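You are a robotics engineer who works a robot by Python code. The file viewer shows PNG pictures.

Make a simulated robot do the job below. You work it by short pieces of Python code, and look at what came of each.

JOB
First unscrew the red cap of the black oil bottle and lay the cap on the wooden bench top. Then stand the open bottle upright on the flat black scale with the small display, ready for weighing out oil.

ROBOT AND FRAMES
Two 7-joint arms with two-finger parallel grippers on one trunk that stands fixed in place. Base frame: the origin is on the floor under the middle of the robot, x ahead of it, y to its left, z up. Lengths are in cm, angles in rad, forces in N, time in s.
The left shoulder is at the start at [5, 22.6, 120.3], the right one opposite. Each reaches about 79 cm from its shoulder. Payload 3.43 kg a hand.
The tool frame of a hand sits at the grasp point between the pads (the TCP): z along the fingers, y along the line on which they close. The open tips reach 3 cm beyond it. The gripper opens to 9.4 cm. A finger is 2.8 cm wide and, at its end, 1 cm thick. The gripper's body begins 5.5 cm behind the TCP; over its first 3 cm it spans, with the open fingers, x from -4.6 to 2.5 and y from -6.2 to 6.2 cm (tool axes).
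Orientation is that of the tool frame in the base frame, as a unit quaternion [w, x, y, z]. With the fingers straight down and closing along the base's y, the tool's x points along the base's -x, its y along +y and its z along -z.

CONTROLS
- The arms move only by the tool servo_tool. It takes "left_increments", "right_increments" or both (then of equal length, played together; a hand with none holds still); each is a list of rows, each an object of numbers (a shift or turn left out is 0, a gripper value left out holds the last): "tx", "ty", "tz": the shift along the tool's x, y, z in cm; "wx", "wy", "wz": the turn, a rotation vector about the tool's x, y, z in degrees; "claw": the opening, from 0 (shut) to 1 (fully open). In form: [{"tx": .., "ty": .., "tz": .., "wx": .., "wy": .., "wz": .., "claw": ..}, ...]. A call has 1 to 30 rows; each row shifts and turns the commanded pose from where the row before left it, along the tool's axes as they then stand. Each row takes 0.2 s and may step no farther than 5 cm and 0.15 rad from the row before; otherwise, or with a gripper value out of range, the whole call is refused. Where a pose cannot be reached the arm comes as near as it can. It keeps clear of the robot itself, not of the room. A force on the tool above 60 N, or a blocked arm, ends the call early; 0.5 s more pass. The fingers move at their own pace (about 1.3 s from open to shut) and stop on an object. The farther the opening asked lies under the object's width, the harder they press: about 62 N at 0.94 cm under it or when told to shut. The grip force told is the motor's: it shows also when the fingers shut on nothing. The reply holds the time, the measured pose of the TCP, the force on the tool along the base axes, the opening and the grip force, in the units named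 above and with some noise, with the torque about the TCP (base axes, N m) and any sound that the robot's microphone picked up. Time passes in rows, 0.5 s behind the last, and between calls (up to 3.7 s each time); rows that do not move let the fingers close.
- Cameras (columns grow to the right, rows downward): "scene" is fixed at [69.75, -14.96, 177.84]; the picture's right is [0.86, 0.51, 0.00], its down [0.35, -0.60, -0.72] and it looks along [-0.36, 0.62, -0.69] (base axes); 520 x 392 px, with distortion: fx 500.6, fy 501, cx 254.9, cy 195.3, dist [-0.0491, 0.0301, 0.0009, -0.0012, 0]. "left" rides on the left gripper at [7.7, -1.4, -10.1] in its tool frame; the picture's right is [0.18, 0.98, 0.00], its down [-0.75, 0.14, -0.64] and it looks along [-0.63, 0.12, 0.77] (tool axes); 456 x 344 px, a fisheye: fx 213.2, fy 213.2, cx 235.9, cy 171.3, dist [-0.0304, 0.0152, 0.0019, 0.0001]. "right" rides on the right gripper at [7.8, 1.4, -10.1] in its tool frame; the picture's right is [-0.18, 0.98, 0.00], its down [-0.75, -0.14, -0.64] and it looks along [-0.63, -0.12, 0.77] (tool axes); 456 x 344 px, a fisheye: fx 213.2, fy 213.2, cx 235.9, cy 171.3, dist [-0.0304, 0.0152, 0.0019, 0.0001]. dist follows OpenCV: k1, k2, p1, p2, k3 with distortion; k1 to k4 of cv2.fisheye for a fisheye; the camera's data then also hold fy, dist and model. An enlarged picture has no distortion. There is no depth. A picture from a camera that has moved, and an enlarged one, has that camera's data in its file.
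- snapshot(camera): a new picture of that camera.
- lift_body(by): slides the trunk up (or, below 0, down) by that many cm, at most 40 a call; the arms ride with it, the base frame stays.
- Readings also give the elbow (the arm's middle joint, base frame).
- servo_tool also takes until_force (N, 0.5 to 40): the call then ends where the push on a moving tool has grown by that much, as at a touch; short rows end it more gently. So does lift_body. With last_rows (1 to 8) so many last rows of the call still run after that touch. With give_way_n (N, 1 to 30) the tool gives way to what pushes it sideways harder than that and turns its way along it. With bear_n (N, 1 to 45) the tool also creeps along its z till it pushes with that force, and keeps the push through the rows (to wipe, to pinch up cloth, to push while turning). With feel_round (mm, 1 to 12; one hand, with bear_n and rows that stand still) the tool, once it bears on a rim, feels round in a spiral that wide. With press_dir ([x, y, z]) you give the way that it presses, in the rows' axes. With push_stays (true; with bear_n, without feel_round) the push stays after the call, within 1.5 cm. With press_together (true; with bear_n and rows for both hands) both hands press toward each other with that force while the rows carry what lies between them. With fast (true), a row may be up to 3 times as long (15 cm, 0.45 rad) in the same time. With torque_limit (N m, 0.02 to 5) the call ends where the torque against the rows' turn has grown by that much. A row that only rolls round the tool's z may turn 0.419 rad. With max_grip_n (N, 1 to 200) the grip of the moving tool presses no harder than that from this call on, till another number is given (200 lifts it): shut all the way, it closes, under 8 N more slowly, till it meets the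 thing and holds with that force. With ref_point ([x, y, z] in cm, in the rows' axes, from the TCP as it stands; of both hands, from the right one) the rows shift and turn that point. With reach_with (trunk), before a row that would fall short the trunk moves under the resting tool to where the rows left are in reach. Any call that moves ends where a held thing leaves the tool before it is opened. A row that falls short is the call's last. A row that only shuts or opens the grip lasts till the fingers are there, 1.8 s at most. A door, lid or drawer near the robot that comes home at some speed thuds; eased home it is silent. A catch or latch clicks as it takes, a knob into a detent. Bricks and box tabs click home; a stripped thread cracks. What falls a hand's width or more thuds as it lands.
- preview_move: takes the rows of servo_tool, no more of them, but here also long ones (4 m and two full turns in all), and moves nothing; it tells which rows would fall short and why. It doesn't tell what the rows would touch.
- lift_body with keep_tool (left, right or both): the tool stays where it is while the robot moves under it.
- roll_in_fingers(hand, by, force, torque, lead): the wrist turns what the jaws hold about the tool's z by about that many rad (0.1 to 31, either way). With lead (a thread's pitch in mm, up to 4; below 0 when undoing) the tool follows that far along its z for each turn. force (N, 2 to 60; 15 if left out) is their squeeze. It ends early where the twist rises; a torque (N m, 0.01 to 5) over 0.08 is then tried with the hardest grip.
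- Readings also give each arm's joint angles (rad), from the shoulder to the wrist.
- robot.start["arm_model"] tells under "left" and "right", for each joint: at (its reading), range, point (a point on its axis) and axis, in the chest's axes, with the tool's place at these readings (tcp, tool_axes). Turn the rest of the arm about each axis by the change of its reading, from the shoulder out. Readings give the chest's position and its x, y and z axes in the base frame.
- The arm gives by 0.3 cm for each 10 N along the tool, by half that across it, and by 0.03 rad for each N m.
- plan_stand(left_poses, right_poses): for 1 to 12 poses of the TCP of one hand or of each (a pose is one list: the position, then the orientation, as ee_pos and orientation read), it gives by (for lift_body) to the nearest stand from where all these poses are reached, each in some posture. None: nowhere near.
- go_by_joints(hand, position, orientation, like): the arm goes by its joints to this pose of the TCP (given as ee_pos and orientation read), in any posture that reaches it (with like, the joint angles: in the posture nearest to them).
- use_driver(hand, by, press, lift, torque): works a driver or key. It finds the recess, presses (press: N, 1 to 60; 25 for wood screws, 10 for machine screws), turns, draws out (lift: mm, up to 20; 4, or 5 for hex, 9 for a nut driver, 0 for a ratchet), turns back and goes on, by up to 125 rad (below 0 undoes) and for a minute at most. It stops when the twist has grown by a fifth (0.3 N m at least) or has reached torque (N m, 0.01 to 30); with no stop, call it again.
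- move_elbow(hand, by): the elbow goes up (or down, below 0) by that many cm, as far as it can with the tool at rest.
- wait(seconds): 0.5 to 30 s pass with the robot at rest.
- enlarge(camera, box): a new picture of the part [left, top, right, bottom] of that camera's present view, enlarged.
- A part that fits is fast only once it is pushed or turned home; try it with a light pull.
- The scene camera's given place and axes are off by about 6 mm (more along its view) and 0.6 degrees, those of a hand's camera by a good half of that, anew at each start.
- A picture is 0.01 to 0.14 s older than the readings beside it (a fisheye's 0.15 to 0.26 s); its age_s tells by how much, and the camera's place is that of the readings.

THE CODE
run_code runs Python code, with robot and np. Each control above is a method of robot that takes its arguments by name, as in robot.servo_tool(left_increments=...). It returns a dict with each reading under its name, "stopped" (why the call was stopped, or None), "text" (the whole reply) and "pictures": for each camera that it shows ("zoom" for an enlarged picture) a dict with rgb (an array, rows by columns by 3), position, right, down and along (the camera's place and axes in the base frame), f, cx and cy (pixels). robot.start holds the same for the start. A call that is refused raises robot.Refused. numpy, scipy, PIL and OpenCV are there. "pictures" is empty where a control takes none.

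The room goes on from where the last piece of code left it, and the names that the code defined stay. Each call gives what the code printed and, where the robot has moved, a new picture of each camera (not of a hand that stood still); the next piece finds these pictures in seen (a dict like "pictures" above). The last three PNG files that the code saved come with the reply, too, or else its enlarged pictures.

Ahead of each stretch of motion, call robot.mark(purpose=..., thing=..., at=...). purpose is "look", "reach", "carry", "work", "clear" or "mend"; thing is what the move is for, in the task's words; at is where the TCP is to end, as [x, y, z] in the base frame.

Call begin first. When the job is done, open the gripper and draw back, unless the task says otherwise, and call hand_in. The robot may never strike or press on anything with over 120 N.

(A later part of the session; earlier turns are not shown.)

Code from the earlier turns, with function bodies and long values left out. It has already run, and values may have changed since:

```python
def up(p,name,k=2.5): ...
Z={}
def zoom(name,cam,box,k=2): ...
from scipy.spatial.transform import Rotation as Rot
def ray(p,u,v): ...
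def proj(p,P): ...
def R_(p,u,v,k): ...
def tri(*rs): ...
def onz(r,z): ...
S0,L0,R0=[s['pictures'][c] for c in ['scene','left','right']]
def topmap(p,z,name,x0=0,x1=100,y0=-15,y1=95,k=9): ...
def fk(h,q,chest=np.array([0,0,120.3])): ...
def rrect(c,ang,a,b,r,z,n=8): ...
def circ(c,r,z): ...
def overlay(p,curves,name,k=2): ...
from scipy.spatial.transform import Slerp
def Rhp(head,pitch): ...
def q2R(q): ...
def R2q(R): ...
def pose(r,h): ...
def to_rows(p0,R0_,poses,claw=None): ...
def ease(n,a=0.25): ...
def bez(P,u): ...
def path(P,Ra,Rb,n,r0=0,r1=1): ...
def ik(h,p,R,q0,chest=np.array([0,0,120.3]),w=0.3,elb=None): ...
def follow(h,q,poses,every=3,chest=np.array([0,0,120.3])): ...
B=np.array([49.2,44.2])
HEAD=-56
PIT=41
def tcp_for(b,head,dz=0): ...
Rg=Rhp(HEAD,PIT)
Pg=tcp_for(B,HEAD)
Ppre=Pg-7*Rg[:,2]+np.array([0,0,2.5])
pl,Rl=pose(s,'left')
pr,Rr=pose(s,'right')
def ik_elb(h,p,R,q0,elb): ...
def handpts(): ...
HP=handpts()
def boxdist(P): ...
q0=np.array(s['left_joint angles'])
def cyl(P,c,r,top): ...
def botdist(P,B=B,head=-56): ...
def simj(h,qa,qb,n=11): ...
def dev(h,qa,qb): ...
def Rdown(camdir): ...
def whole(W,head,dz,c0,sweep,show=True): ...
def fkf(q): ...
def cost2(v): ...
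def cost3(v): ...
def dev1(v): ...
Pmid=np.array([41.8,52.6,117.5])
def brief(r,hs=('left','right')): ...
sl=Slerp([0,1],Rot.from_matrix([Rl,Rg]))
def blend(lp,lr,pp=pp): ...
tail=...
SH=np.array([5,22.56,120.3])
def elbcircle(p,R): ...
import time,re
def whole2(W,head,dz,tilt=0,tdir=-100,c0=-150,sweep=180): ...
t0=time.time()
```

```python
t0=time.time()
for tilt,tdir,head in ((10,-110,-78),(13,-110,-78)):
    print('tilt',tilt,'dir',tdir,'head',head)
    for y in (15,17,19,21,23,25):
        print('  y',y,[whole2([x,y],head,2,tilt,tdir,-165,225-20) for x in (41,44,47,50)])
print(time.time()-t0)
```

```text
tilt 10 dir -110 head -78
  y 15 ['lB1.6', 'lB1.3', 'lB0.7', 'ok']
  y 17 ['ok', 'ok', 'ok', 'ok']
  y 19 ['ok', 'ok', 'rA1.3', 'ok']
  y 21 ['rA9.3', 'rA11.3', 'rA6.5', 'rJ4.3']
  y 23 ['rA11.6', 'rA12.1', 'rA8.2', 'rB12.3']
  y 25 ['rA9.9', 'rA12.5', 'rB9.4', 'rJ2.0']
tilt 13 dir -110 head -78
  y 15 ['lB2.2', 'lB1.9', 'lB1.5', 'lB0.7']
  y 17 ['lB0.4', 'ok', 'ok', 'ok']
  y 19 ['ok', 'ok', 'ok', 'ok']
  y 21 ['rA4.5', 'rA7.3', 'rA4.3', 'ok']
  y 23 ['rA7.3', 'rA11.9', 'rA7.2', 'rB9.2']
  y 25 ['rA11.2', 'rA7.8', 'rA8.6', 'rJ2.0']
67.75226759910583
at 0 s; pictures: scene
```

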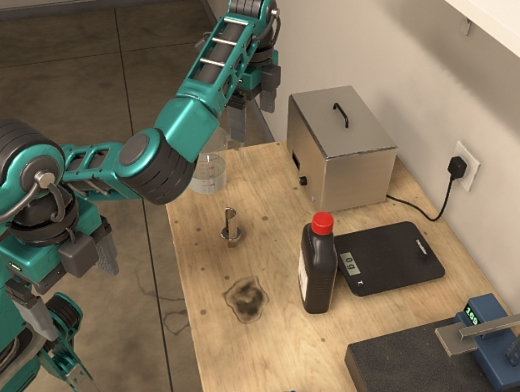

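```python
def chk(rows,mt=5,mw=8.5):
    t=max(np.linalg.norm([r['tx'],r['ty'],r['tz']]) for r in rows); w=max(np.linalg.norm([r['wx'],r['wy'],r['wz']]) for r in rows)
    print('rows',len(rows),'max step %.2f cm %.2f deg'%(t,w)); assert t<mt and w<mw
ps=path([pl,Ppre+np.array([-4,1.5,8]),Ppre],Rl,Rg,14)
print([round(float(boxdist(p+HP@R.T)),1) for p,R in ps],[round(float(botdist(p+HP@R.T)),1) for p,R in ps])
rows=to_rows(pl,Rl,ps,1.0); chk(rows)
pv_=robot.preview_move(left_increments=rows); print(pv_['text'])
if pv_['text'].startswith('every'):
    robot.mark(purpose='reach',thing='black oil bottle',at=[float(x) for x in Pg])
    last=robot.servo_tool(left_increments=rows); brief(last)
    print(Ppre,R2q(Rg))
```

```text
[19.4, 18.3, 16.6, 14.6, 12.5, 10.9, 10.1, 10.0, 9.1, 7.6, 5.6, 4.2, 3.0, 2.6] [17.5, 16.7, 15.3, 13.4, 11.8, 10.3, 8.9, 7.8, 6.0, 4.6, 3.5, 3.1, 3.1, 3.1]
rows 14 max step 2.43 cm 6.91 deg
every row is in reach
t 3.2 stopped None chest [0.01, -0.03, 120.36]
  left [44.57, 51.0, 108.62] [0.366, 0.428, 0.803, -0.196] F [-0.2, -0.1, -0.7] M [0.02, -0.01, -0.02] gap 9.39 grip 0.0 
    q [2.033, 0.412, 2.053, 1.22, 1.468, 1.803, 0.73] elb [29.48, 36.19, 131.68]
  right [34.41, 3.6, 130.86] [0.0, -0.001, 1.0, 0.0] F [0.1, -0.3, 0.2] M [0.01, 0.02, 0.04] gap 9.43 grip 0.0 
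    q [2.269, 0.096, -1.449, 1.346, 2.236, -1.868, 1.398] elb [28.49, -23.39, 139.91]
   left joints allow a turn about the tool's z of [3.84, -2.269]
[ 44.51  51.15 108.59] [0.36615240037818914, 0.42720093991304603, 0.8034481137152938, -0.1946866847065732]
at 3 s; pictures: scene, left
```

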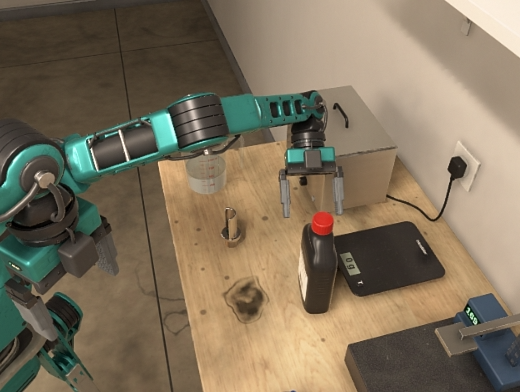

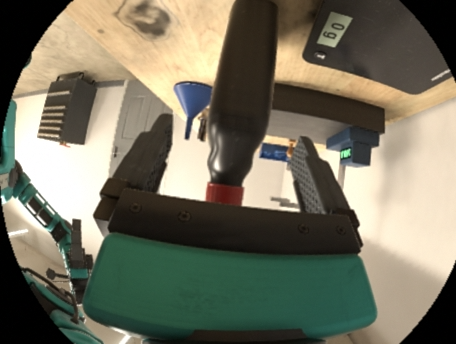

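```python
L1=seen['left']; S1=seen['scene']
p,R=pose(last,'left')
def fingers(p,R,gap):
    out=[]
    for sg in (-1,1):
        y=sg*gap/2; out.append(p+np.array([[-1.4,y,-3],[-1.4,y,3],[1.4,y,3],[1.4,y,-3]])@R.T)
    return out
cv=[rrect(B,-56,5.55,2.75,1.5,z) for z in (91,98,105.5)]+[circ(B,1.85,112.7),circ(B,1.88,110.6)]+fingers(p,R,9.4)
overlay(L1,cv,'o1.png',2.5)
zoom('s2','scene',[260,130,370,320]); overlay(Z['s2'],cv,'s2.png',2.5)
zoom('l2','left',[150,60,330,220]); overlay(Z['l2'],cv,'l2.png',2)
```

```text
s2 {'position': array([ 69.75, -14.96, 177.84]), 'right': array([0.86, 0.51, 0.  ]), 'down': array([ 0.35, -0.6 , -0.72]), 'along': array([-0.36,  0.62, -0.69]), 'f': 1027.6, 'cx': 135.8, 'cy': 134.5, 'age_s': 0.106, 'rgb': (392, 520, 3)}
l2 {'position': array([ 36.27,  60.68, 109.34]), 'right': array([ 0.75,  0.65, -0.14]), 'down': array([0.12, 0.07, 0.99]), 'along': array([ 0.65, -0.76, -0.03]), 'f': 449.3, 'cx': 215.8, 'cy': 313.3, 'age_s': 0.216, 'rgb': (456, 456, 3)}
at 3 s; pictures: o1.png, s2.png, l2.png
```

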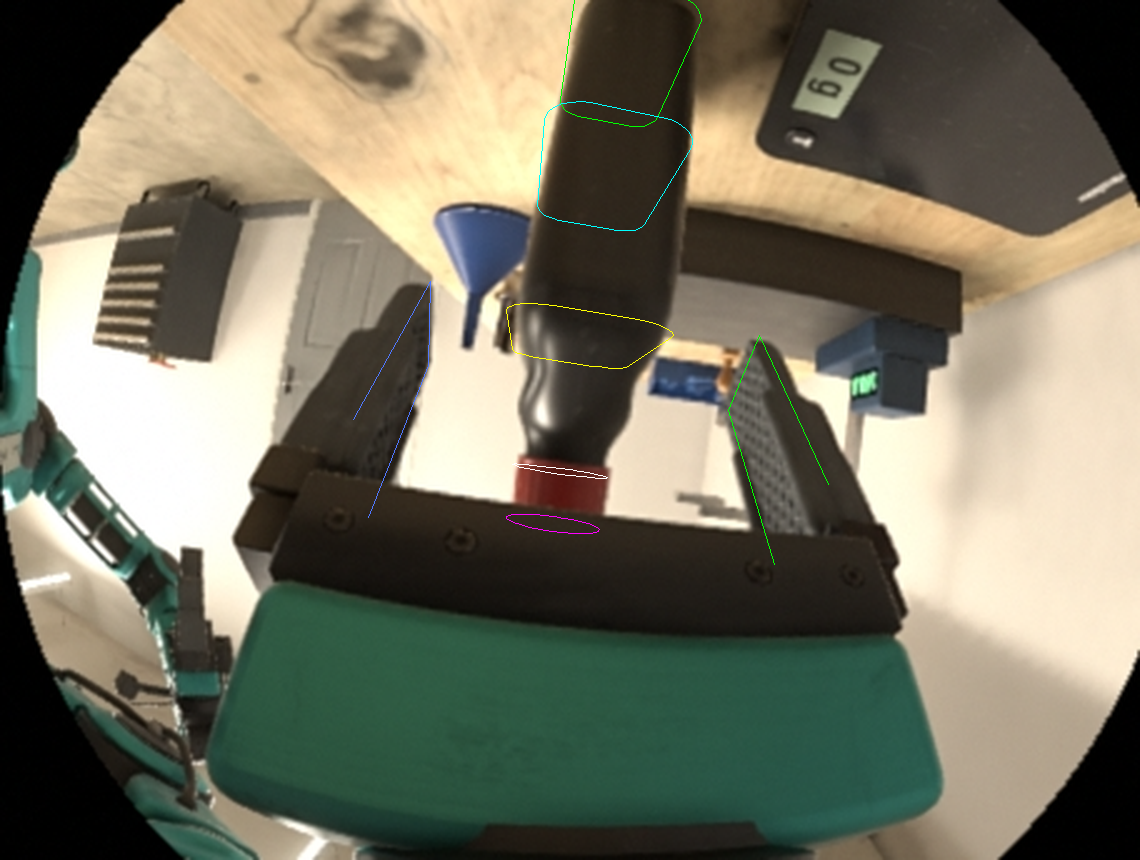

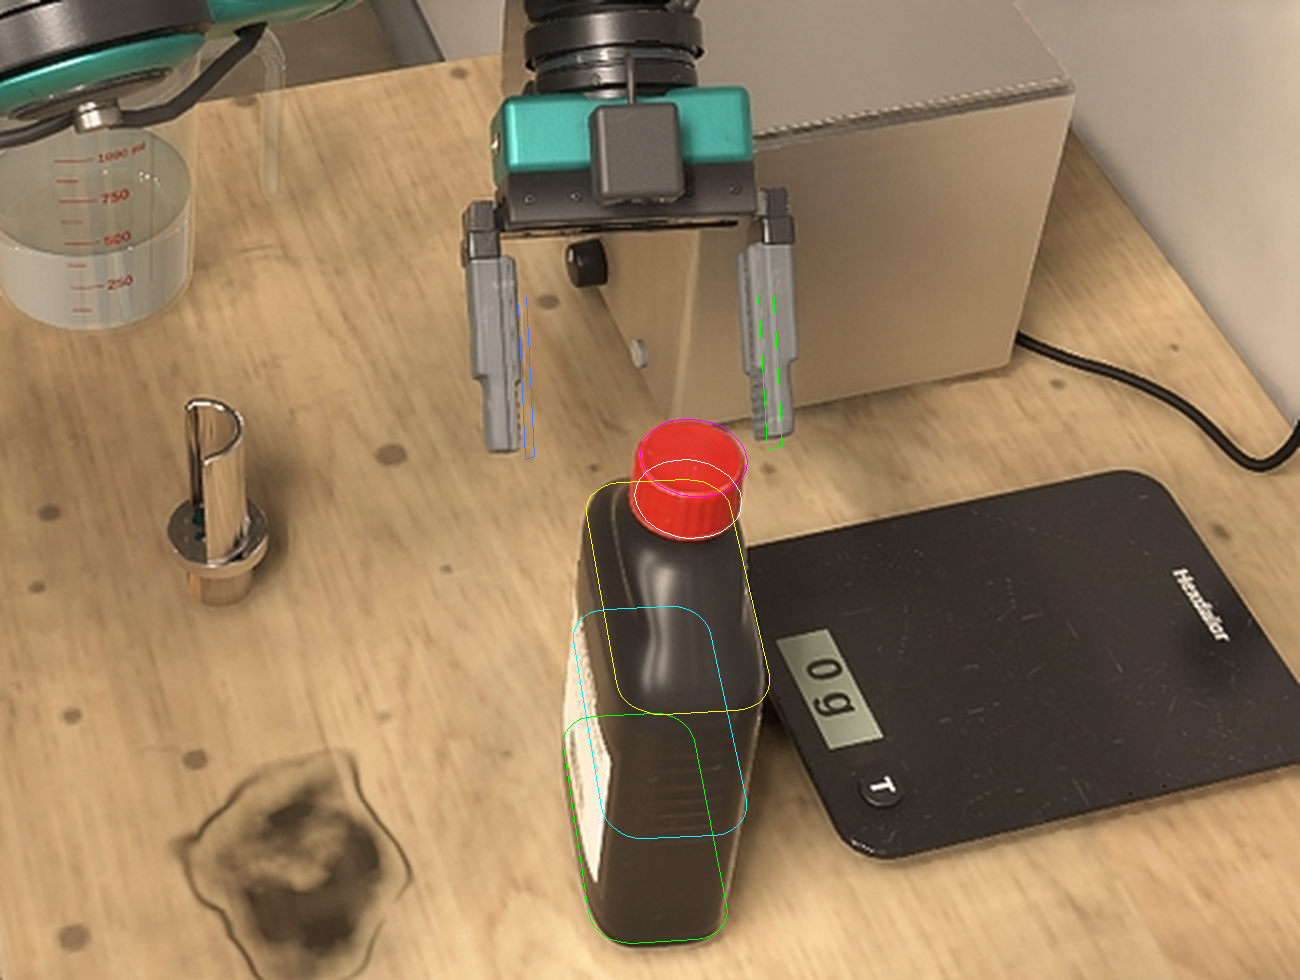

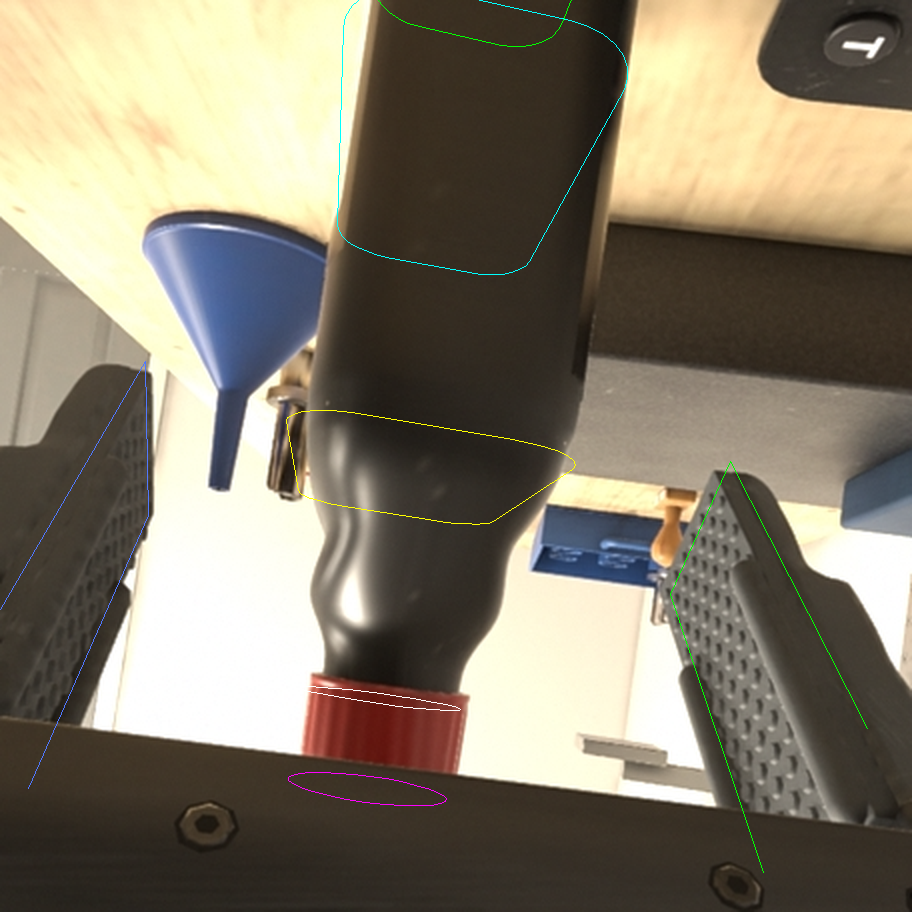

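```python
B=B+0.2*Rg[:2,1]; H0=101.3
Pg=tcp_for(B,HEAD)
p,R=pose(last,'left')
ps=path([p,Pg-3*Rg[:,2],Pg],R,Rg,7)
rows=to_rows(p,R,ps,[1,1,1,0.95,0.9,0.85,0.8]); chk(rows)
rows+=[{'claw':0.0},{'claw':0.0}]
robot.mark(purpose='reach',thing='black oil bottle',at=[float(x) for x in Pg])
last=robot.servo_tool(left_increments=rows,max_grip_n=50); brief(last,['left']); print(Pg)
zoom('s3','scene',[260,150,370,320],2.5)
```

```text
rows 7 max step 1.92 cm 0.03 deg
t 6.1 stopped None chest [0.03, -0.05, 120.36]
  left [47.7, 47.0, 101.2] [0.366, 0.425, 0.804, -0.196] F [1.5, -2.2, 0.0] M [-0.07, 0.07, 0.03] gap 6.04 grip 47.6 
    q [1.892, 0.347, 2.199, 1.258, 1.569, 1.663, 0.691] elb [31.87, 34.18, 127.96]
   left joints allow a turn about the tool's z of [3.665, -2.269]
[ 47.63  46.88 101.3 ]
s3 {'position': array([ 69.75, -14.96, 177.84]), 'right': array([0.86, 0.51, 0.  ]), 'down': array([ 0.35, -0.6 , -0.72]), 'along': array([-0.36,  0.62, -0.69]), 'f': 1148.4, 'cx': 121.2, 'cy': 104.3, 'age_s': 0.091, 'rgb': (392, 520, 3)}
at 6 s; pictures: scene, left, s3.png
```

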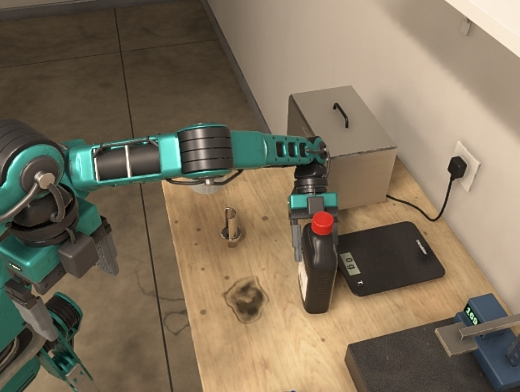

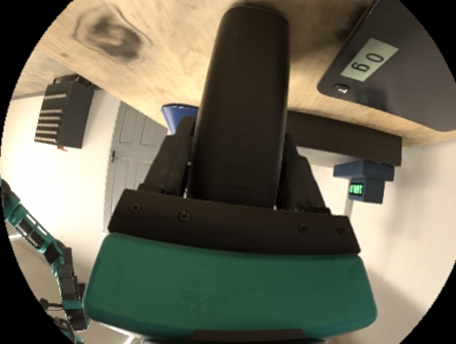

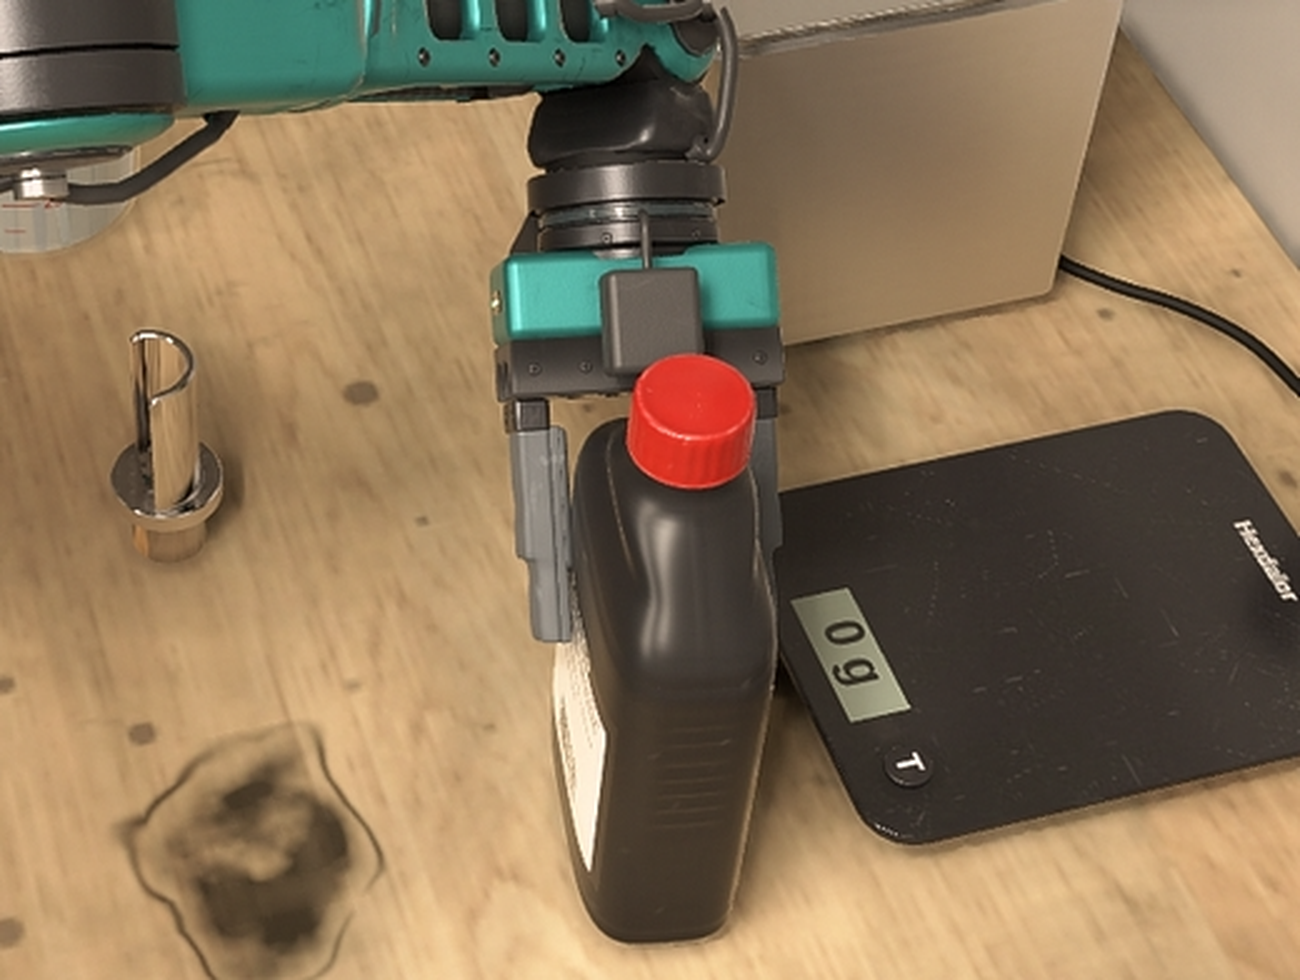

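```python
Lgrip=seen['left']; pG,RG=pose(last,'left')
CAPTOP=112.5
cap_t=RG.T@(np.r_[B,CAPTOP]-pG); ax_t=RG.T@np.array([0,0,1.]); bot_t=RG.T@(np.r_[B,90.55]-pG)
def tiltM(tilt,tdir): return Rot.from_rotvec(np.radians(tilt)*np.array([-np.sin(np.radians(tdir)),np.cos(np.radians(tdir)),0])).as_matrix()
def Rz(d): return Rot.from_euler('z',d,degrees=True).as_matrix()
def plan_carry(W,head,dz,tilt,tdir,c0,n=18,up_=4.5):
    T=tiltM(tilt,tdir); Rw=T@Rz(head-HEAD)@RG
    C=np.array([W[0],W[1],101.5+dz]); Pw=C-Rw@(RG.T@(np.r_[B,101.5]-pG))
    Lp=path([pG,pG+[-1,-1,dz+3],Pw+[-2.5,10,1.5],Pw],RG,Rw,n,0.1,1)
    cap=Pw+Rw@cap_t; ax=Rw@ax_t; Rc=T@Rdown(c0)
    p2,R2=pose(last,'right'); tgt=cap+ax*(1.1+up_)
    Rp=path([p2,p2+[4,-3,-3],tgt+[-1,-6,3],tgt],R2,Rc,n)
    return Lp,Rp,cap,ax,Rc
for W,head,dz,tilt,tdir,c0 in [([46,18],-80,3,12,-110,-165),([46,17],-80,3,12,-110,-165),([46,19],-80,3,12,-110,-165),([46,18],-80,3,12,-110,-200),([46,18],-80,3,14,-110,-165)]:
    Lp,Rp,cap,ax,Rc=plan_carry(W,head,dz,tilt,tdir,c0)
    Rp2=Rp+[(cap+1.1*ax,Rot.from_rotvec(ax*np.radians(a)).as_matrix()@Rc) for a in (0,50,100,150,180,200,220,240)]
    Lp2=Lp+[Lp[-1]]*(len(Rp2)-len(Lp))
    print(W,tilt,c0,cap,robot.preview_move(left_increments=to_rows(pG,RG,Lp2),right_increments=to_rows(*pose(last,'right'),Rp2))['text'])
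```

```text
[46, 18] 12 -165 [ 45.22  15.85 115.26] right hand would fall short: row 26 (row 26: joint 7 at its end (1 is at the shoulder); short by 0.1 cm and 0.157 rad; another posture of the arm reaches the last pose; with reach_with the robot looks for a place from which the rows are in reach)
[46, 17] 12 -165 [ 45.22  14.85 115.26] right hand would fall short: row 26 (row 26: joint 7 at its end (1 is at the shoulder); short by 0.0 cm and 0.157 rad; another posture of the arm reaches the last pose; with reach_with the robot looks for a place from which the rows are in reach)
[46, 19] 12 -165 [ 45.22  16.85 115.26] right hand would fall short: row 26 (row 26: joint 7 at its end (1 is at the shoulder); short by 0.0 cm and 0.175 rad; another posture of the arm reaches the last pose; with reach_with the robot looks for a place from which the rows are in reach)
[46, 18] 12 -200 [ 45.22  15.85 115.26] every row is in reach
[46, 18] 14 -165 [ 45.09  15.5  115.17] right hand would fall short: row 26 (row 26: joint 7 at its end (1 is at the shoulder); short by 0.1 cm and 0.14 rad; another posture of the arm reaches the last pose; with reach_with the robot looks for a place from which the rows are in reach)
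at 6 s; pictures: scene
```

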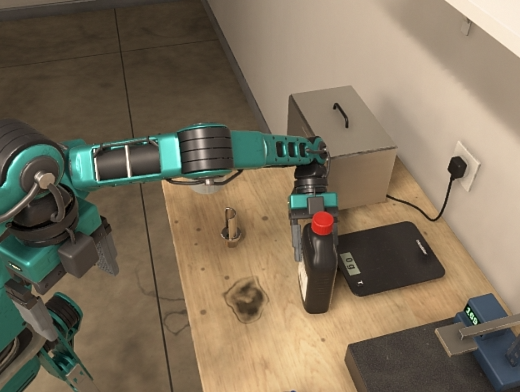

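```python
print('funnel tip',tri(R_(S0,735,979,2.5),R_(L0,231,413,2.5),R_(Z['l2'],219,489,2)))
print('funnel neck',tri(R_(L0,252,381,2.5),R_(Z['l2'],233,392,2)))
FUN=np.array([57.5,17.5])
def fundist(pp_,R):
    P=np.vstack([rrect(B,-56,5.6,3.05,1.8,z) for z in (90.55,93,96,99)]); P=(P-pG)@RG@R.T+pp_
    P=np.vstack([P,pp_+HP@R.T])
    rr=np.linalg.norm(P[:,:2]-FUN,axis=1); prof=np.array([[5.6,90.6],[5.6,91.6]]+[[5.6-4.8*t,91.6+6.2*t] for t in np.linspace(0,1,12)]+[[.8,z] for z in np.linspace(98,102.4,8)])
    return np.sqrt((rr[:,None]-prof[:,0])**2+(P[:,2:3]-prof[:,1])**2).min()
def segd(P,a,b):
    t=np.clip((P-a)@(b-a)/((b-a)@(b-a)),0,1); return np.linalg.norm(P-a-t[:,None]*(b-a),axis=1).min()
HPr=HP*np.array([1,-1,1])
for W,head,dz,tilt,tdir,c0 in [([47,18],-80,4,12,-90,-140),([47,17],-80,4,12,-90,-140),([47,19],-80,4,12,-90,-140),([46.5,18],-75,4,12,-85,-140)]:
    Lp,Rp,cap,ax,Rc=plan_carry(W,head,dz,tilt,tdir,c0)
    Rp2=Rp+[(cap+1.1*ax,Rot.from_rotvec(ax*np.radians(a)).as_matrix()@Rc) for a in (0,50,100,150,180,200)]
    Lp2=Lp+[Lp[-1]]*(len(Rp2)-len(Lp))
    print(W,cap,'funnel %.1f'%min(fundist(*x) for x in Lp),robot.preview_move(left_increments=to_rows(pG,RG,Lp2),right_increments=to_rows(*pose(last,'right'),Rp2))['text'])
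    q=np.array(last['left_joint angles']); ds=[]
    for a,b in zip(Lp2,Rp2):
        q,e=ik('left',a[0],a[1],q); pts=fk('left',q)[2]; ds.append(segd(b[0]+HPr@b[1].T,pts[3],pts[5]))
    print('   q',q,'elb',pts[3],np.array(ds).round(0))
```

```text
funnel tip (array([ 57.48,  17.7 , 102.51]), [0.03, 0.09, 0.07])
funnel neck (array([57.4 , 17.58, 97.36]), [0.17, 0.17])
[47, 18] [ 47.    15.71 116.26] funnel 2.5 every row is in reach
   q [ 2.2  -0.4   2.38  1.8   1.48  1.5   0.59] elb [ 28.92  11.98 135.89] [25. 25. 25. 24. 23. 21. 19. 17. 15. 13. 11. 10.  9.  9.  8.  7.  7.  7.
  7.  6.  9.  6.  7.  7.]
[47, 17] [ 47.    14.71 116.26] funnel 2.6 every row is in reach
   q [ 2.23 -0.4   2.43  1.81  1.47  1.46  0.61] elb [ 28.41  11.91 136.59] [25. 25. 25. 24. 23. 21. 19. 17. 15. 13. 11. 10. 10.  9.  8.  8.  7.  7.
  7.  7.  9.  7.  7.  7.]
[47, 19] [ 47.    16.71 116.26] funnel 2.5 right hand would fall short: row 24 (row 24: joint 7 at its end (1 is at the shoulder); short by 0.0 cm and 0.052 rad; another posture of the arm reaches the last pose; with reach_with the robot looks for a place from which the rows are in reach)
   q [ 2.16 -0.4   2.32  1.79  1.5   1.55  0.57] elb [ 29.45  12.05 135.1 ] [25. 25. 25. 24. 23. 21. 19. 17. 15. 13. 11. 10.  9.  8.  7.  6.  6.  6.
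  6.  6.  8.  6.  6.  6.]
[46.5, 18] [ 46.7   15.72 116.26] funnel 2.8 every row is in reach
   q [ 2.25 -0.4   2.42  1.88  1.5   1.44  0.62] elb [ 28.08  11.92 137.07] [25. 25. 25. 24. 23. 21. 19. 17. 15. 13. 11. 10.  9.  8.  8.  8.  8.  7.
  8.  7. 10.  7.  7.  8.]
at 6 s; pictures: scene
```

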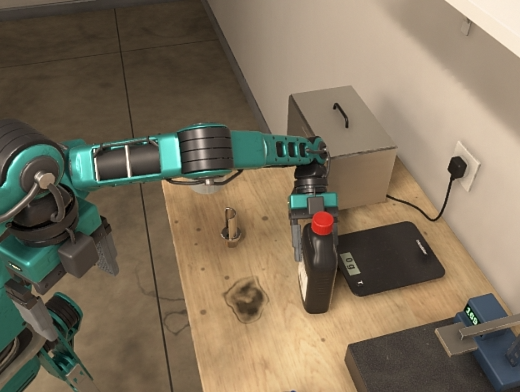

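```python
Lp,Rp,cap,ax,Rc=plan_carry([46.5,17.7],-75,4,12,-90,-145,n=20,up_=5)
rl=to_rows(pG,RG,Lp); rr=to_rows(*pose(last,'right'),Rp,np.linspace(1,0.68,20)); chk(rl); chk(rr)
Rp2=Rp+[(cap+1.1*ax,Rot.from_rotvec(ax*np.radians(a)).as_matrix()@Rc) for a in (0,50,100,150,195)]
t=robot.preview_move(left_increments=to_rows(pG,RG,Lp+[Lp[-1]]*5),right_increments=to_rows(*pose(last,'right'),Rp2))['text']; print(t)
if t.startswith('every'):
    robot.mark(purpose='carry',thing='black oil bottle',at=[float(x) for x in Lp[-1][0]])
    last=robot.servo_tool(left_increments=rl,right_increments=rr); brief(last); print(Lp[-1][0],R2q(Lp[-1][1]),Rp[-1][0],R2q(Rc))
```

```text
rows 20 max step 2.28 cm 1.66 deg
rows 20 max step 1.50 cm 2.46 deg
every row is in reach
t 11.5 stopped None chest [0.03, 0.02, 120.22]
  left [45.7, 20.77, 105.88] [0.269, 0.583, 0.746, -0.176] F [0.0, -0.4, -9.1] M [0.19, 0.08, -0.01] gap 6.04 grip 47.5 
    q [2.321, -0.337, 2.519, 1.897, 1.449, 1.335, 0.6] elb [27.29, 13.57, 138.83]
  right [46.51, 14.03, 122.39] [0.031, -0.297, 0.949, 0.099] F [0.1, -0.2, 0.1] M [0.02, 0.03, 0.03] gap 6.53 grip 0.0 
    q [1.986, -0.229, -1.471, 0.789, 1.962, -1.665, 0.494] elb [31.44, -13.98, 132.01]
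   left joints allow a turn about the tool's z of [3.491, -0.175]
   right joints allow a turn about the tool's z of [2.618, -3.491]
[ 45.8   20.78 105.85] [0.2692238650806784, 0.5833690142439127, 0.745608428940464, -0.1768252651179667] [ 46.5   14.14 122.23] [0.03143231511785282, -0.29905850167122183, 0.9484923895029767, 0.0996905672540245]
at 11 s; pictures: scene, right, left
```

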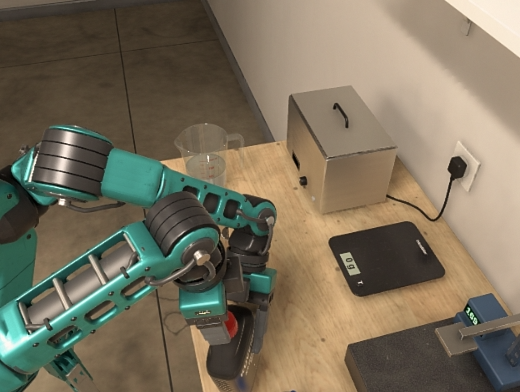

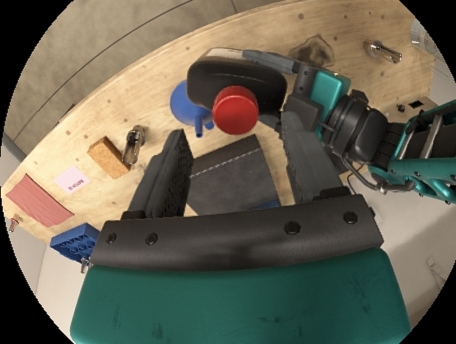

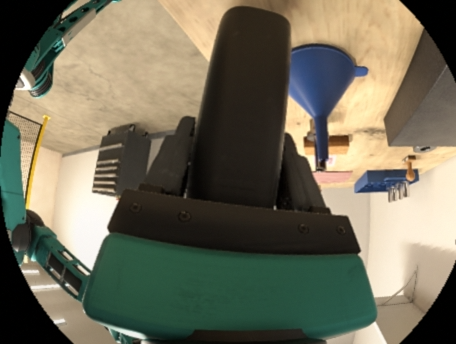

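```python
pL,RL=pose(last,'left'); pR,RR=pose(last,'right'); Lhold=seen['left']; R1=seen['right']
def on_bottle(P,pL,RL): return (P-pG)@RG@RL.T+pL
cv=[on_bottle(c,pL,RL) for c in [circ(B,1.85,112.5),circ(B,1.88,110.35),rrect(B,-56,5.55,2.9,1.8,105.3),rrect(B,-56,5.55,2.9,1.8,90.8)]]+fingers(pR,RR,last['right_finger_gap'])
zoom('r4','right',[160,70,310,190]); overlay(Z['r4'],cv,'r4.png',2.5)
zoom('r5','right',[205,80,270,140]); overlay(Z['r5'],cv,'r5.png',2)
zoom('s4','scene',[180,280,280,391]); overlay(Z['s4'],cv,'s4.png',2)
print(pL+RL@cap_t, RR.T@(pL+RL@cap_t-pR), RR.T@RL@ax_t)
for P in (Lgrip,Lhold):
    g=P['rgb'].astype(float).mean(2); print(g[0:14,250:256].mean(1).round(0))
```

```text
r4 {'position': array([ 39.37,   8.98, 131.63]), 'right': array([-0.41,  0.89,  0.19]), 'down': array([0.7 , 0.17, 0.7 ]), 'along': array([ 0.59,  0.41, -0.69]), 'f': 564.4, 'cx': 230.8, 'cy': 356.0, 'age_s': 0.215, 'rgb': (456, 456, 3)}
r5 {'position': array([ 39.37,   8.98, 131.63]), 'right': array([-0.41,  0.89,  0.19]), 'down': array([0.7 , 0.17, 0.7 ]), 'along': array([ 0.59,  0.41, -0.69]), 'f': 1383.1, 'cx': 216.3, 'cy': 651.0, 'age_s': 0.215, 'rgb': (456, 456, 3)}
s4 {'position': array([ 69.75, -14.96, 177.84]), 'right': array([0.86, 0.51, 0.  ]), 'down': array([ 0.35, -0.6 , -0.72]), 'along': array([-0.36,  0.62, -0.69]), 'f': 1749.2, 'cx': 347.1, 'cy': -296.1, 'age_s': 0.065, 'rgb': (392, 520, 3)}
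[ 46.4   15.39 116.28] [0.05 0.12 6.25] [ 0. -0. -1.]
[71. 60. 48. 39. 32. 29. 34. 36. 29. 26. 25. 26. 26. 27.]
[100.  98.  98.  96.  96.  96.  85.  56.  37.  35.  35.  36.  36.  36.]
at 11 s; pictures: r4.png, r5.png, s4.png
```

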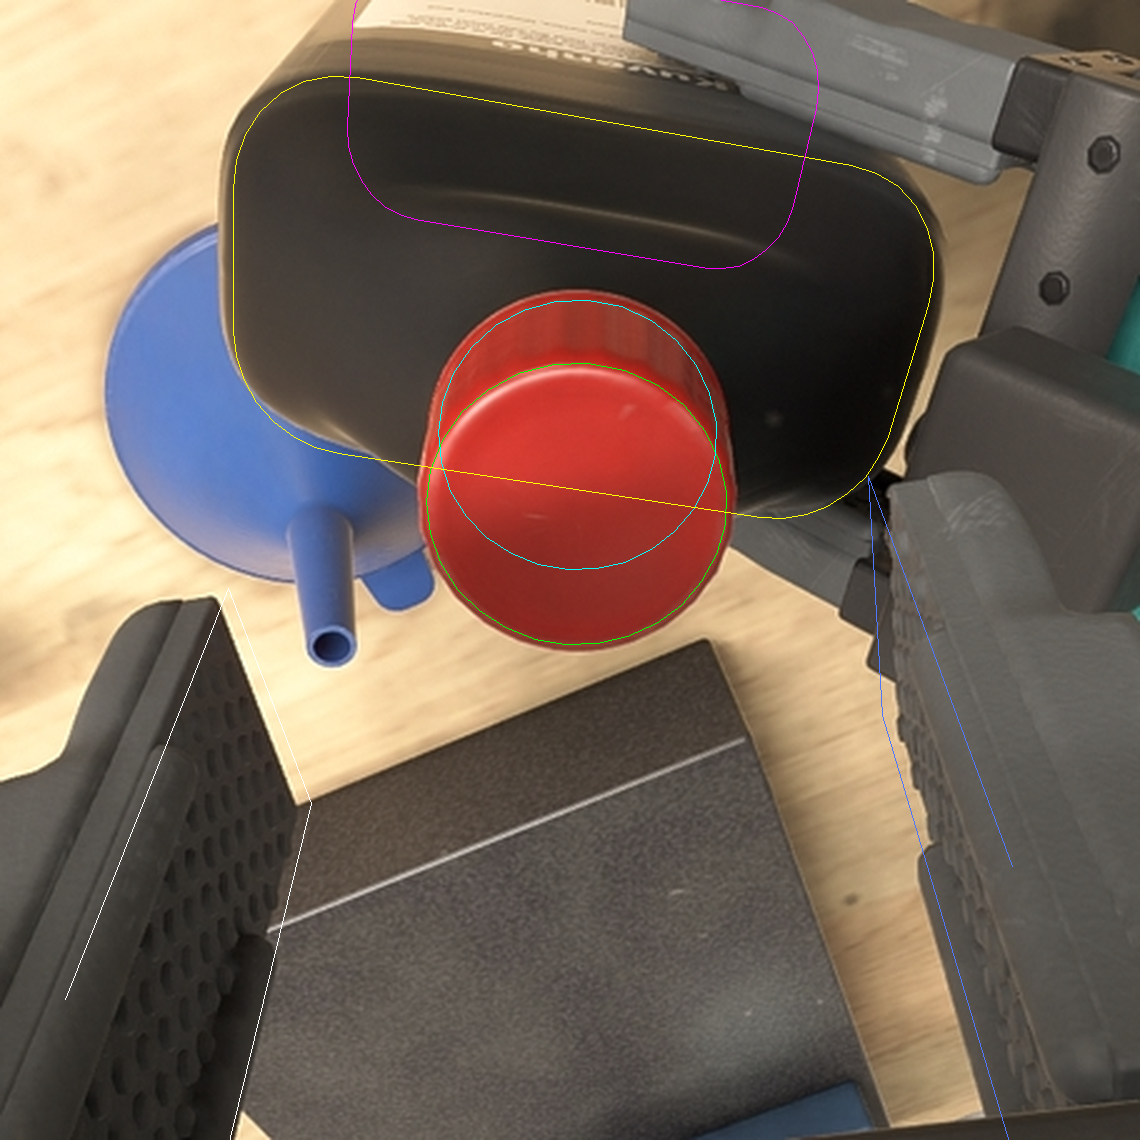

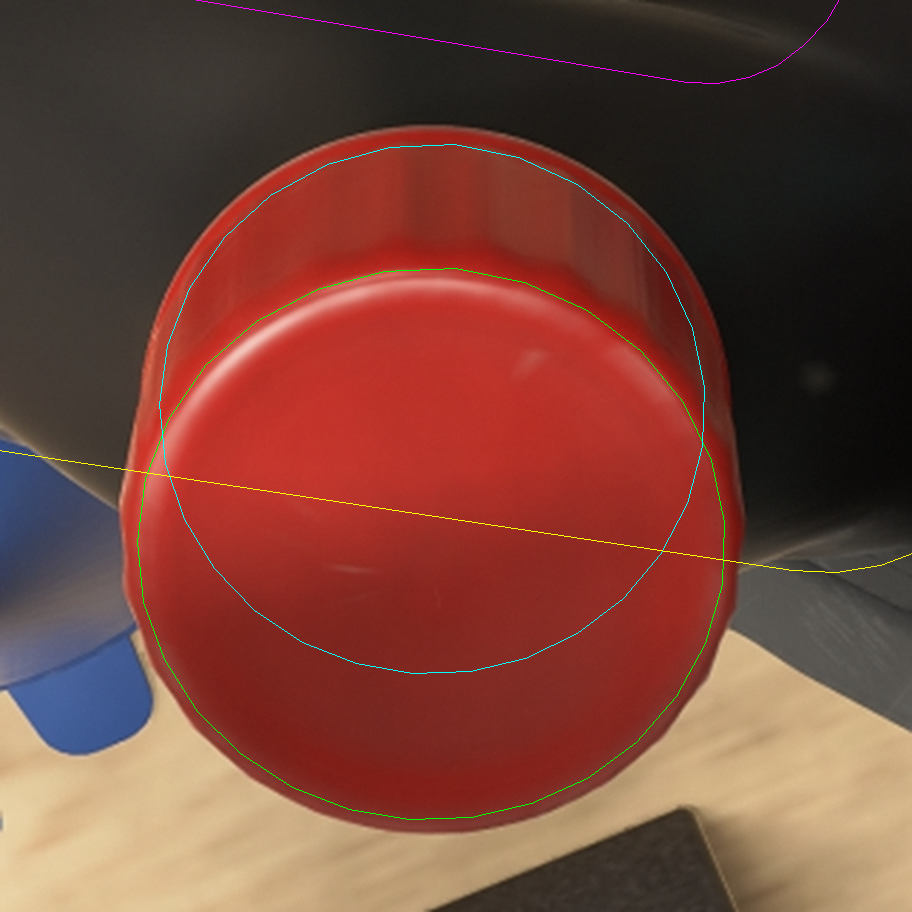

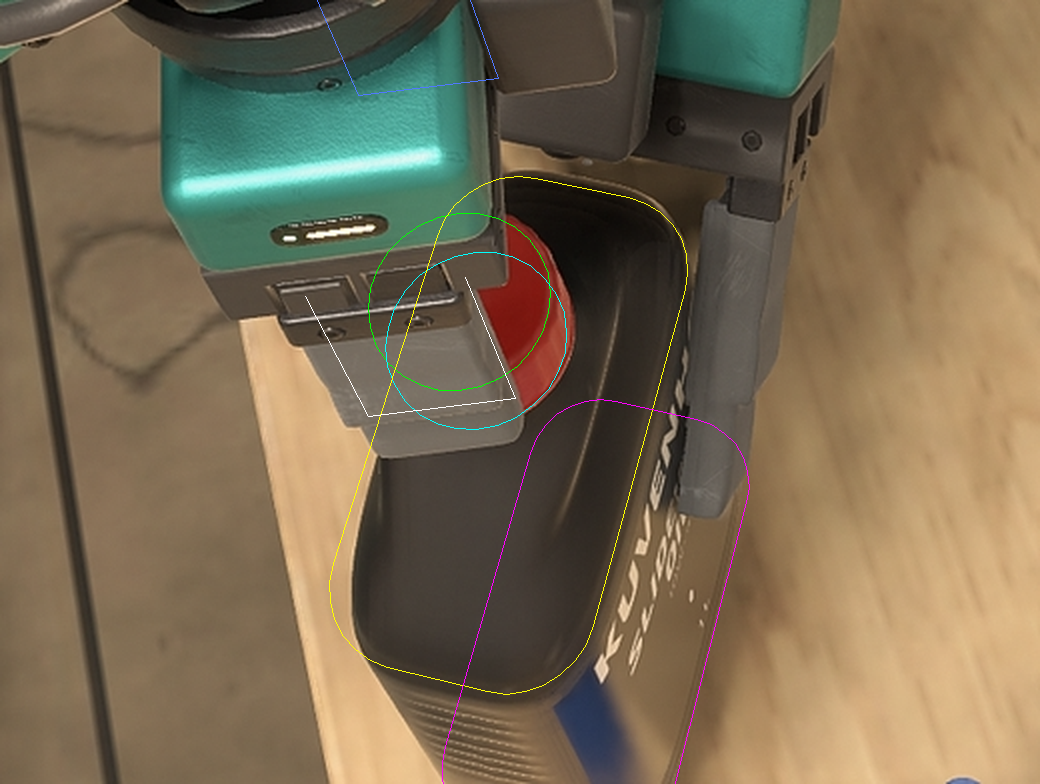

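```python
cap=pL+RL@cap_t; ax=RL@ax_t
def align(R,z):
    v=np.cross(R[:,2],z); return Rot.from_rotvec(v).as_matrix()@R
Rc=align(RR,-ax); tgt=cap+1.15*ax
print(Rp[-1][0]-pR)
ps=path([pR,tgt],RR,Rc,6)
rows=to_rows(pR,RR,ps,[0.65,0.62,0.58,0.56,0.56,0.56]); chk(rows); rows+=[{'claw':0.0},{'claw':0.0},{'claw':0.0}]
robot.mark(purpose='reach',thing='red cap',at=[float(x) for x in tgt])
last=robot.servo_tool(right_increments=rows,max_grip_n=58); brief(last); print(tgt,R2q(Rc))
pL,RL=pose(last,'left'); pR,RR=pose(last,'right')
print(RR.T@(pL+RL@cap_t-pR), RR.T@np.array(last['right_ft_force']))
zoom('r6','right',[170,100,300,210],2)
```

```text
[-0.01  0.11 -0.16]
rows 6 max step 1.09 cm 0.04 deg
t 14.1 stopped None chest [0.03, 0.02, 120.22]
  left [45.68, 20.77, 105.93] [0.269, 0.585, 0.744, -0.176] F [0.0, 1.5, -7.0] M [0.0, 0.02, -0.03] gap 6.04 grip 47.7 
    q [2.325, -0.337, 2.519, 1.899, 1.45, 1.335, 0.597] elb [27.24, 13.49, 139.33]
  right [46.39, 15.02, 117.38] [0.033, -0.301, 0.948, 0.098] F [0.4, -2.5, 0.4] M [-0.08, 0.02, 0.0] gap 3.84 grip 62.1 
    q [1.895, -0.211, -1.497, 0.901, 1.904, -1.576, 0.543] elb [32.81, -14.1, 129.72]
   right joints allow a turn about the tool's z of [2.618, -3.491]
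[ 46.4   15.15 117.41] [0.031430599190723066, -0.2970190394713236, 0.9490543424915319, 0.10043735671556858]
[-0.03  0.15  1.1 ] [ 1.04 -2.16 -0.9 ]
r6 {'position': array([ 39.28,   9.84, 126.67]), 'right': array([-0.41,  0.89,  0.19]), 'down': array([0.7 , 0.18, 0.69]), 'along': array([ 0.59,  0.42, -0.7 ]), 'f': 691.5, 'cx': 231.2, 'cy': 287.3, 'age_s': 0.196, 'rgb': (456, 456, 3)}
at 14 s; pictures: scene, right, r6.png
```

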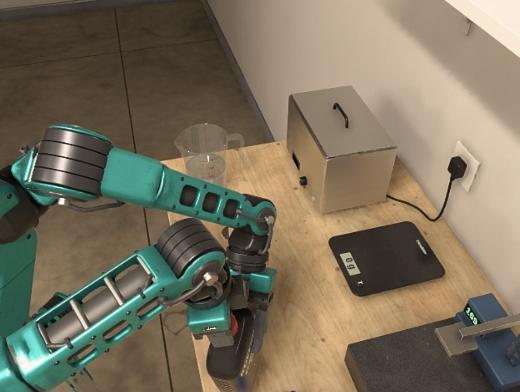

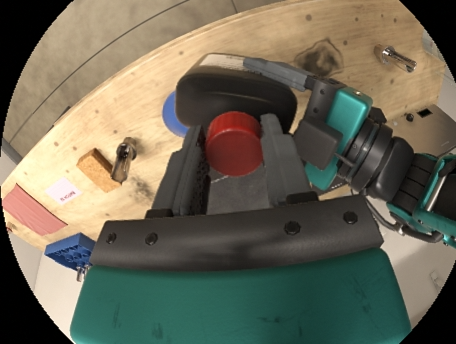

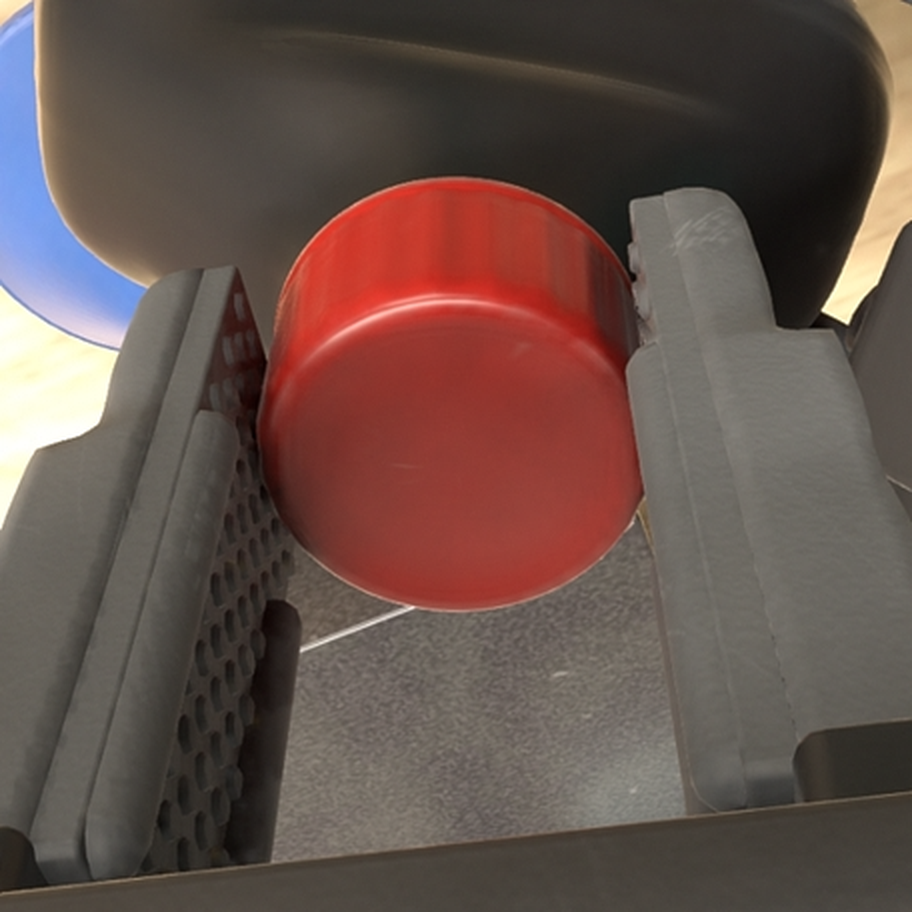

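```python
angs=[3,5,7]+[8.3]*20+[6,3]
rows=[{'wz':-a,'tz':-0.32*a/360} for a in angs]
print(sum(angs),robot.preview_move(right_increments=rows)['text'])
robot.mark(purpose='work',thing='red cap',at=[float(x) for x in pR-0.17*RR[:,2]])
last=robot.servo_tool(right_increments=rows,torque_limit=2.5); brief(last)
pL,RL=pose(last,'left'); pR,RR=pose(last,'right')
print(RR.T@(pL+RL@cap_t-pR), RR.T@np.array(last['right_ft_force']),RR.T@np.array(last['right_moment']))
zoom('r7','right',[170,100,300,210],2)
```

```text
190.0 every row is in reach
t 19.8 stopped None chest [0.03, 0.03, 120.27]
  left [45.62, 20.88, 105.85] [0.269, 0.586, 0.744, -0.175] F [-4.3, -0.6, -6.8] M [0.14, -0.12, -0.1] gap 6.04 grip 47.8 
    q [2.323, -0.337, 2.519, 1.901, 1.45, 1.333, 0.592] elb [27.24, 13.49, 139.33]
  right [46.57, 15.18, 117.52] [-0.1, 0.919, 0.379, 0.044] F [3.5, 0.6, -1.6] M [0.13, -0.19, -0.09] gap 3.84 grip 61.5 
    q [1.813, -0.223, -1.34, 0.892, 1.735, -1.651, -2.756] elb [33.05, -14.08, 127.88]
   right joints allow a turn about the tool's z of [5.934, -0.175]
[-0.22 -0.23  1.31] [2.64 2.29 1.71] [-0.05  0.24  0.05]
r7 {'position': array([ 53.1 ,  17.34, 128.57]), 'right': array([ 0.56, -0.81, -0.18]), 'down': array([-0.63, -0.56,  0.53]), 'along': array([-0.53, -0.19, -0.83]), 'f': 691.5, 'cx': 231.2, 'cy': 287.3, 'age_s': 0.194, 'rgb': (456, 456, 3)}
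at 20 s; pictures: scene, right, r7.png
```

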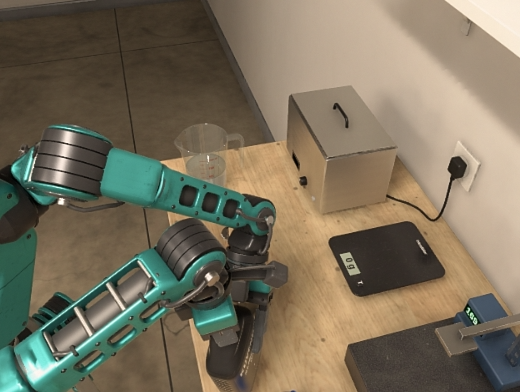

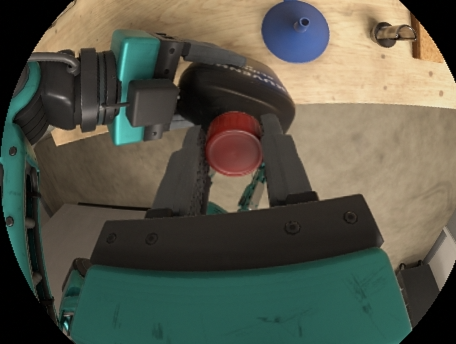

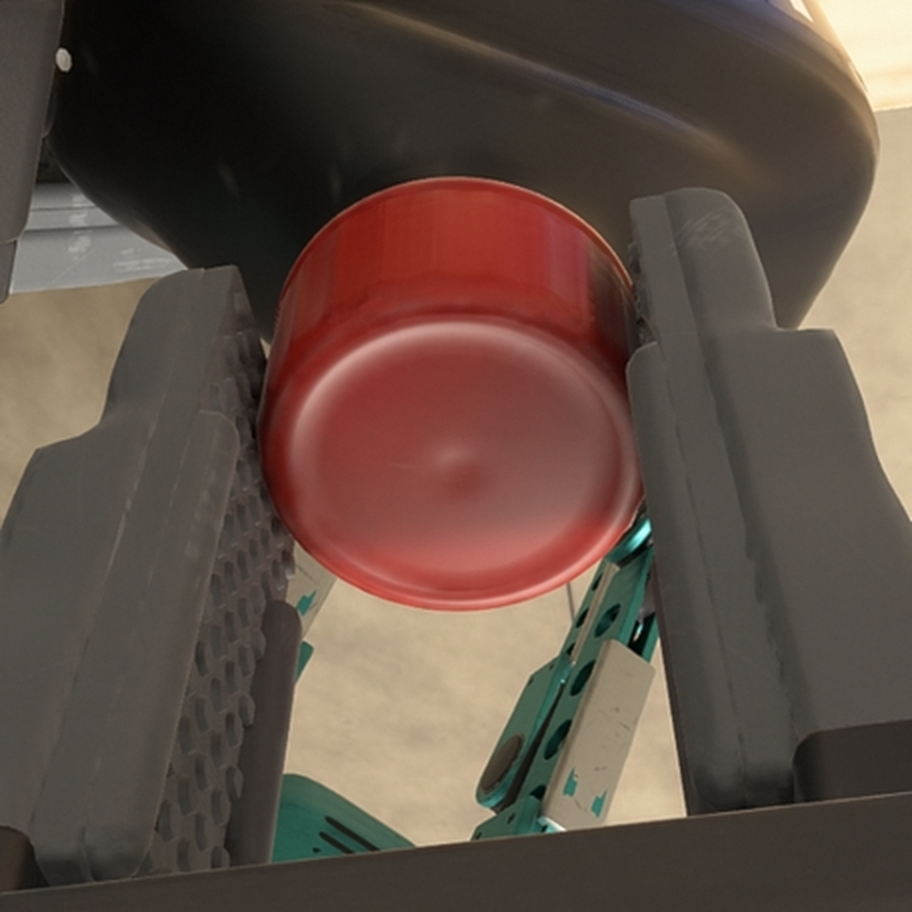

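```python
back=[10,20,22,23,23,23,22,21,17,9]; print(sum(back))
rows=[{'claw':0.52}]+[{'wz':a} for a in back]+[{'claw':0.0},{'claw':0.0}]
fw=[8,14]+[19]*8+[11,5]; print(sum(fw))
rows+=[{'wz':-a,'tz':-(0.32*a/360+0.2*a/190)} for a in fw]
print(len(rows),robot.preview_move(right_increments=rows)['text'])
robot.mark(purpose='work',thing='red cap',at=[float(x) for x in pR-0.37*RR[:,2]])
try:
    last=robot.servo_tool(right_increments=rows,max_grip_n=35); brief(last)
    pL,RL=pose(last,'left'); pR,RR=pose(last,'right')
    print(RR.T@(pL+RL@cap_t-pR), RR.T@np.array(last['right_ft_force']),RR.T@np.array(last['right_moment']))
    zoom('r7','right',[170,100,300,210],2)
except robot.Refused as e: print('refused',e)
```

```text
190
190
25 every row is in reach
t 26.5 stopped None chest [0.08, -0.08, 120.42]
  left [45.66, 20.92, 105.8] [0.267, 0.585, 0.746, -0.174] F [0.5, -0.2, -8.4] M [0.19, 0.05, 0.0] gap 6.04 grip 47.3 
    q [2.321, -0.339, 2.517, 1.899, 1.449, 1.333, 0.597] elb [27.24, 13.49, 139.33]
  right [46.54, 15.01, 118.01] [-0.1, 0.918, 0.382, 0.041] F [0.1, 0.9, 1.1] M [0.03, 0.0, 0.0] gap 3.84 grip 36.5 
    q [1.812, -0.223, -1.321, 0.888, 1.724, -1.67, -2.761] elb [33.05, -14.08, 127.88]
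   right joints allow a turn about the tool's z of [5.934, -0.175]
[-0.09 -0.17  1.9 ] [ 0.86 -0.72 -0.88] [ 0.02  0.02 -0.  ]
r7 {'position': array([ 53.06,  17.26, 128.81]), 'right': array([ 0.57, -0.8 , -0.18]), 'down': array([-0.63, -0.56,  0.53]), 'along': array([-0.53, -0.19, -0.83]), 'f': 691.5, 'cx': 231.2, 'cy': 287.3, 'age_s': 0.211, 'rgb': (456, 456, 3)}
at 26 s; pictures: scene, right, r7.png
```

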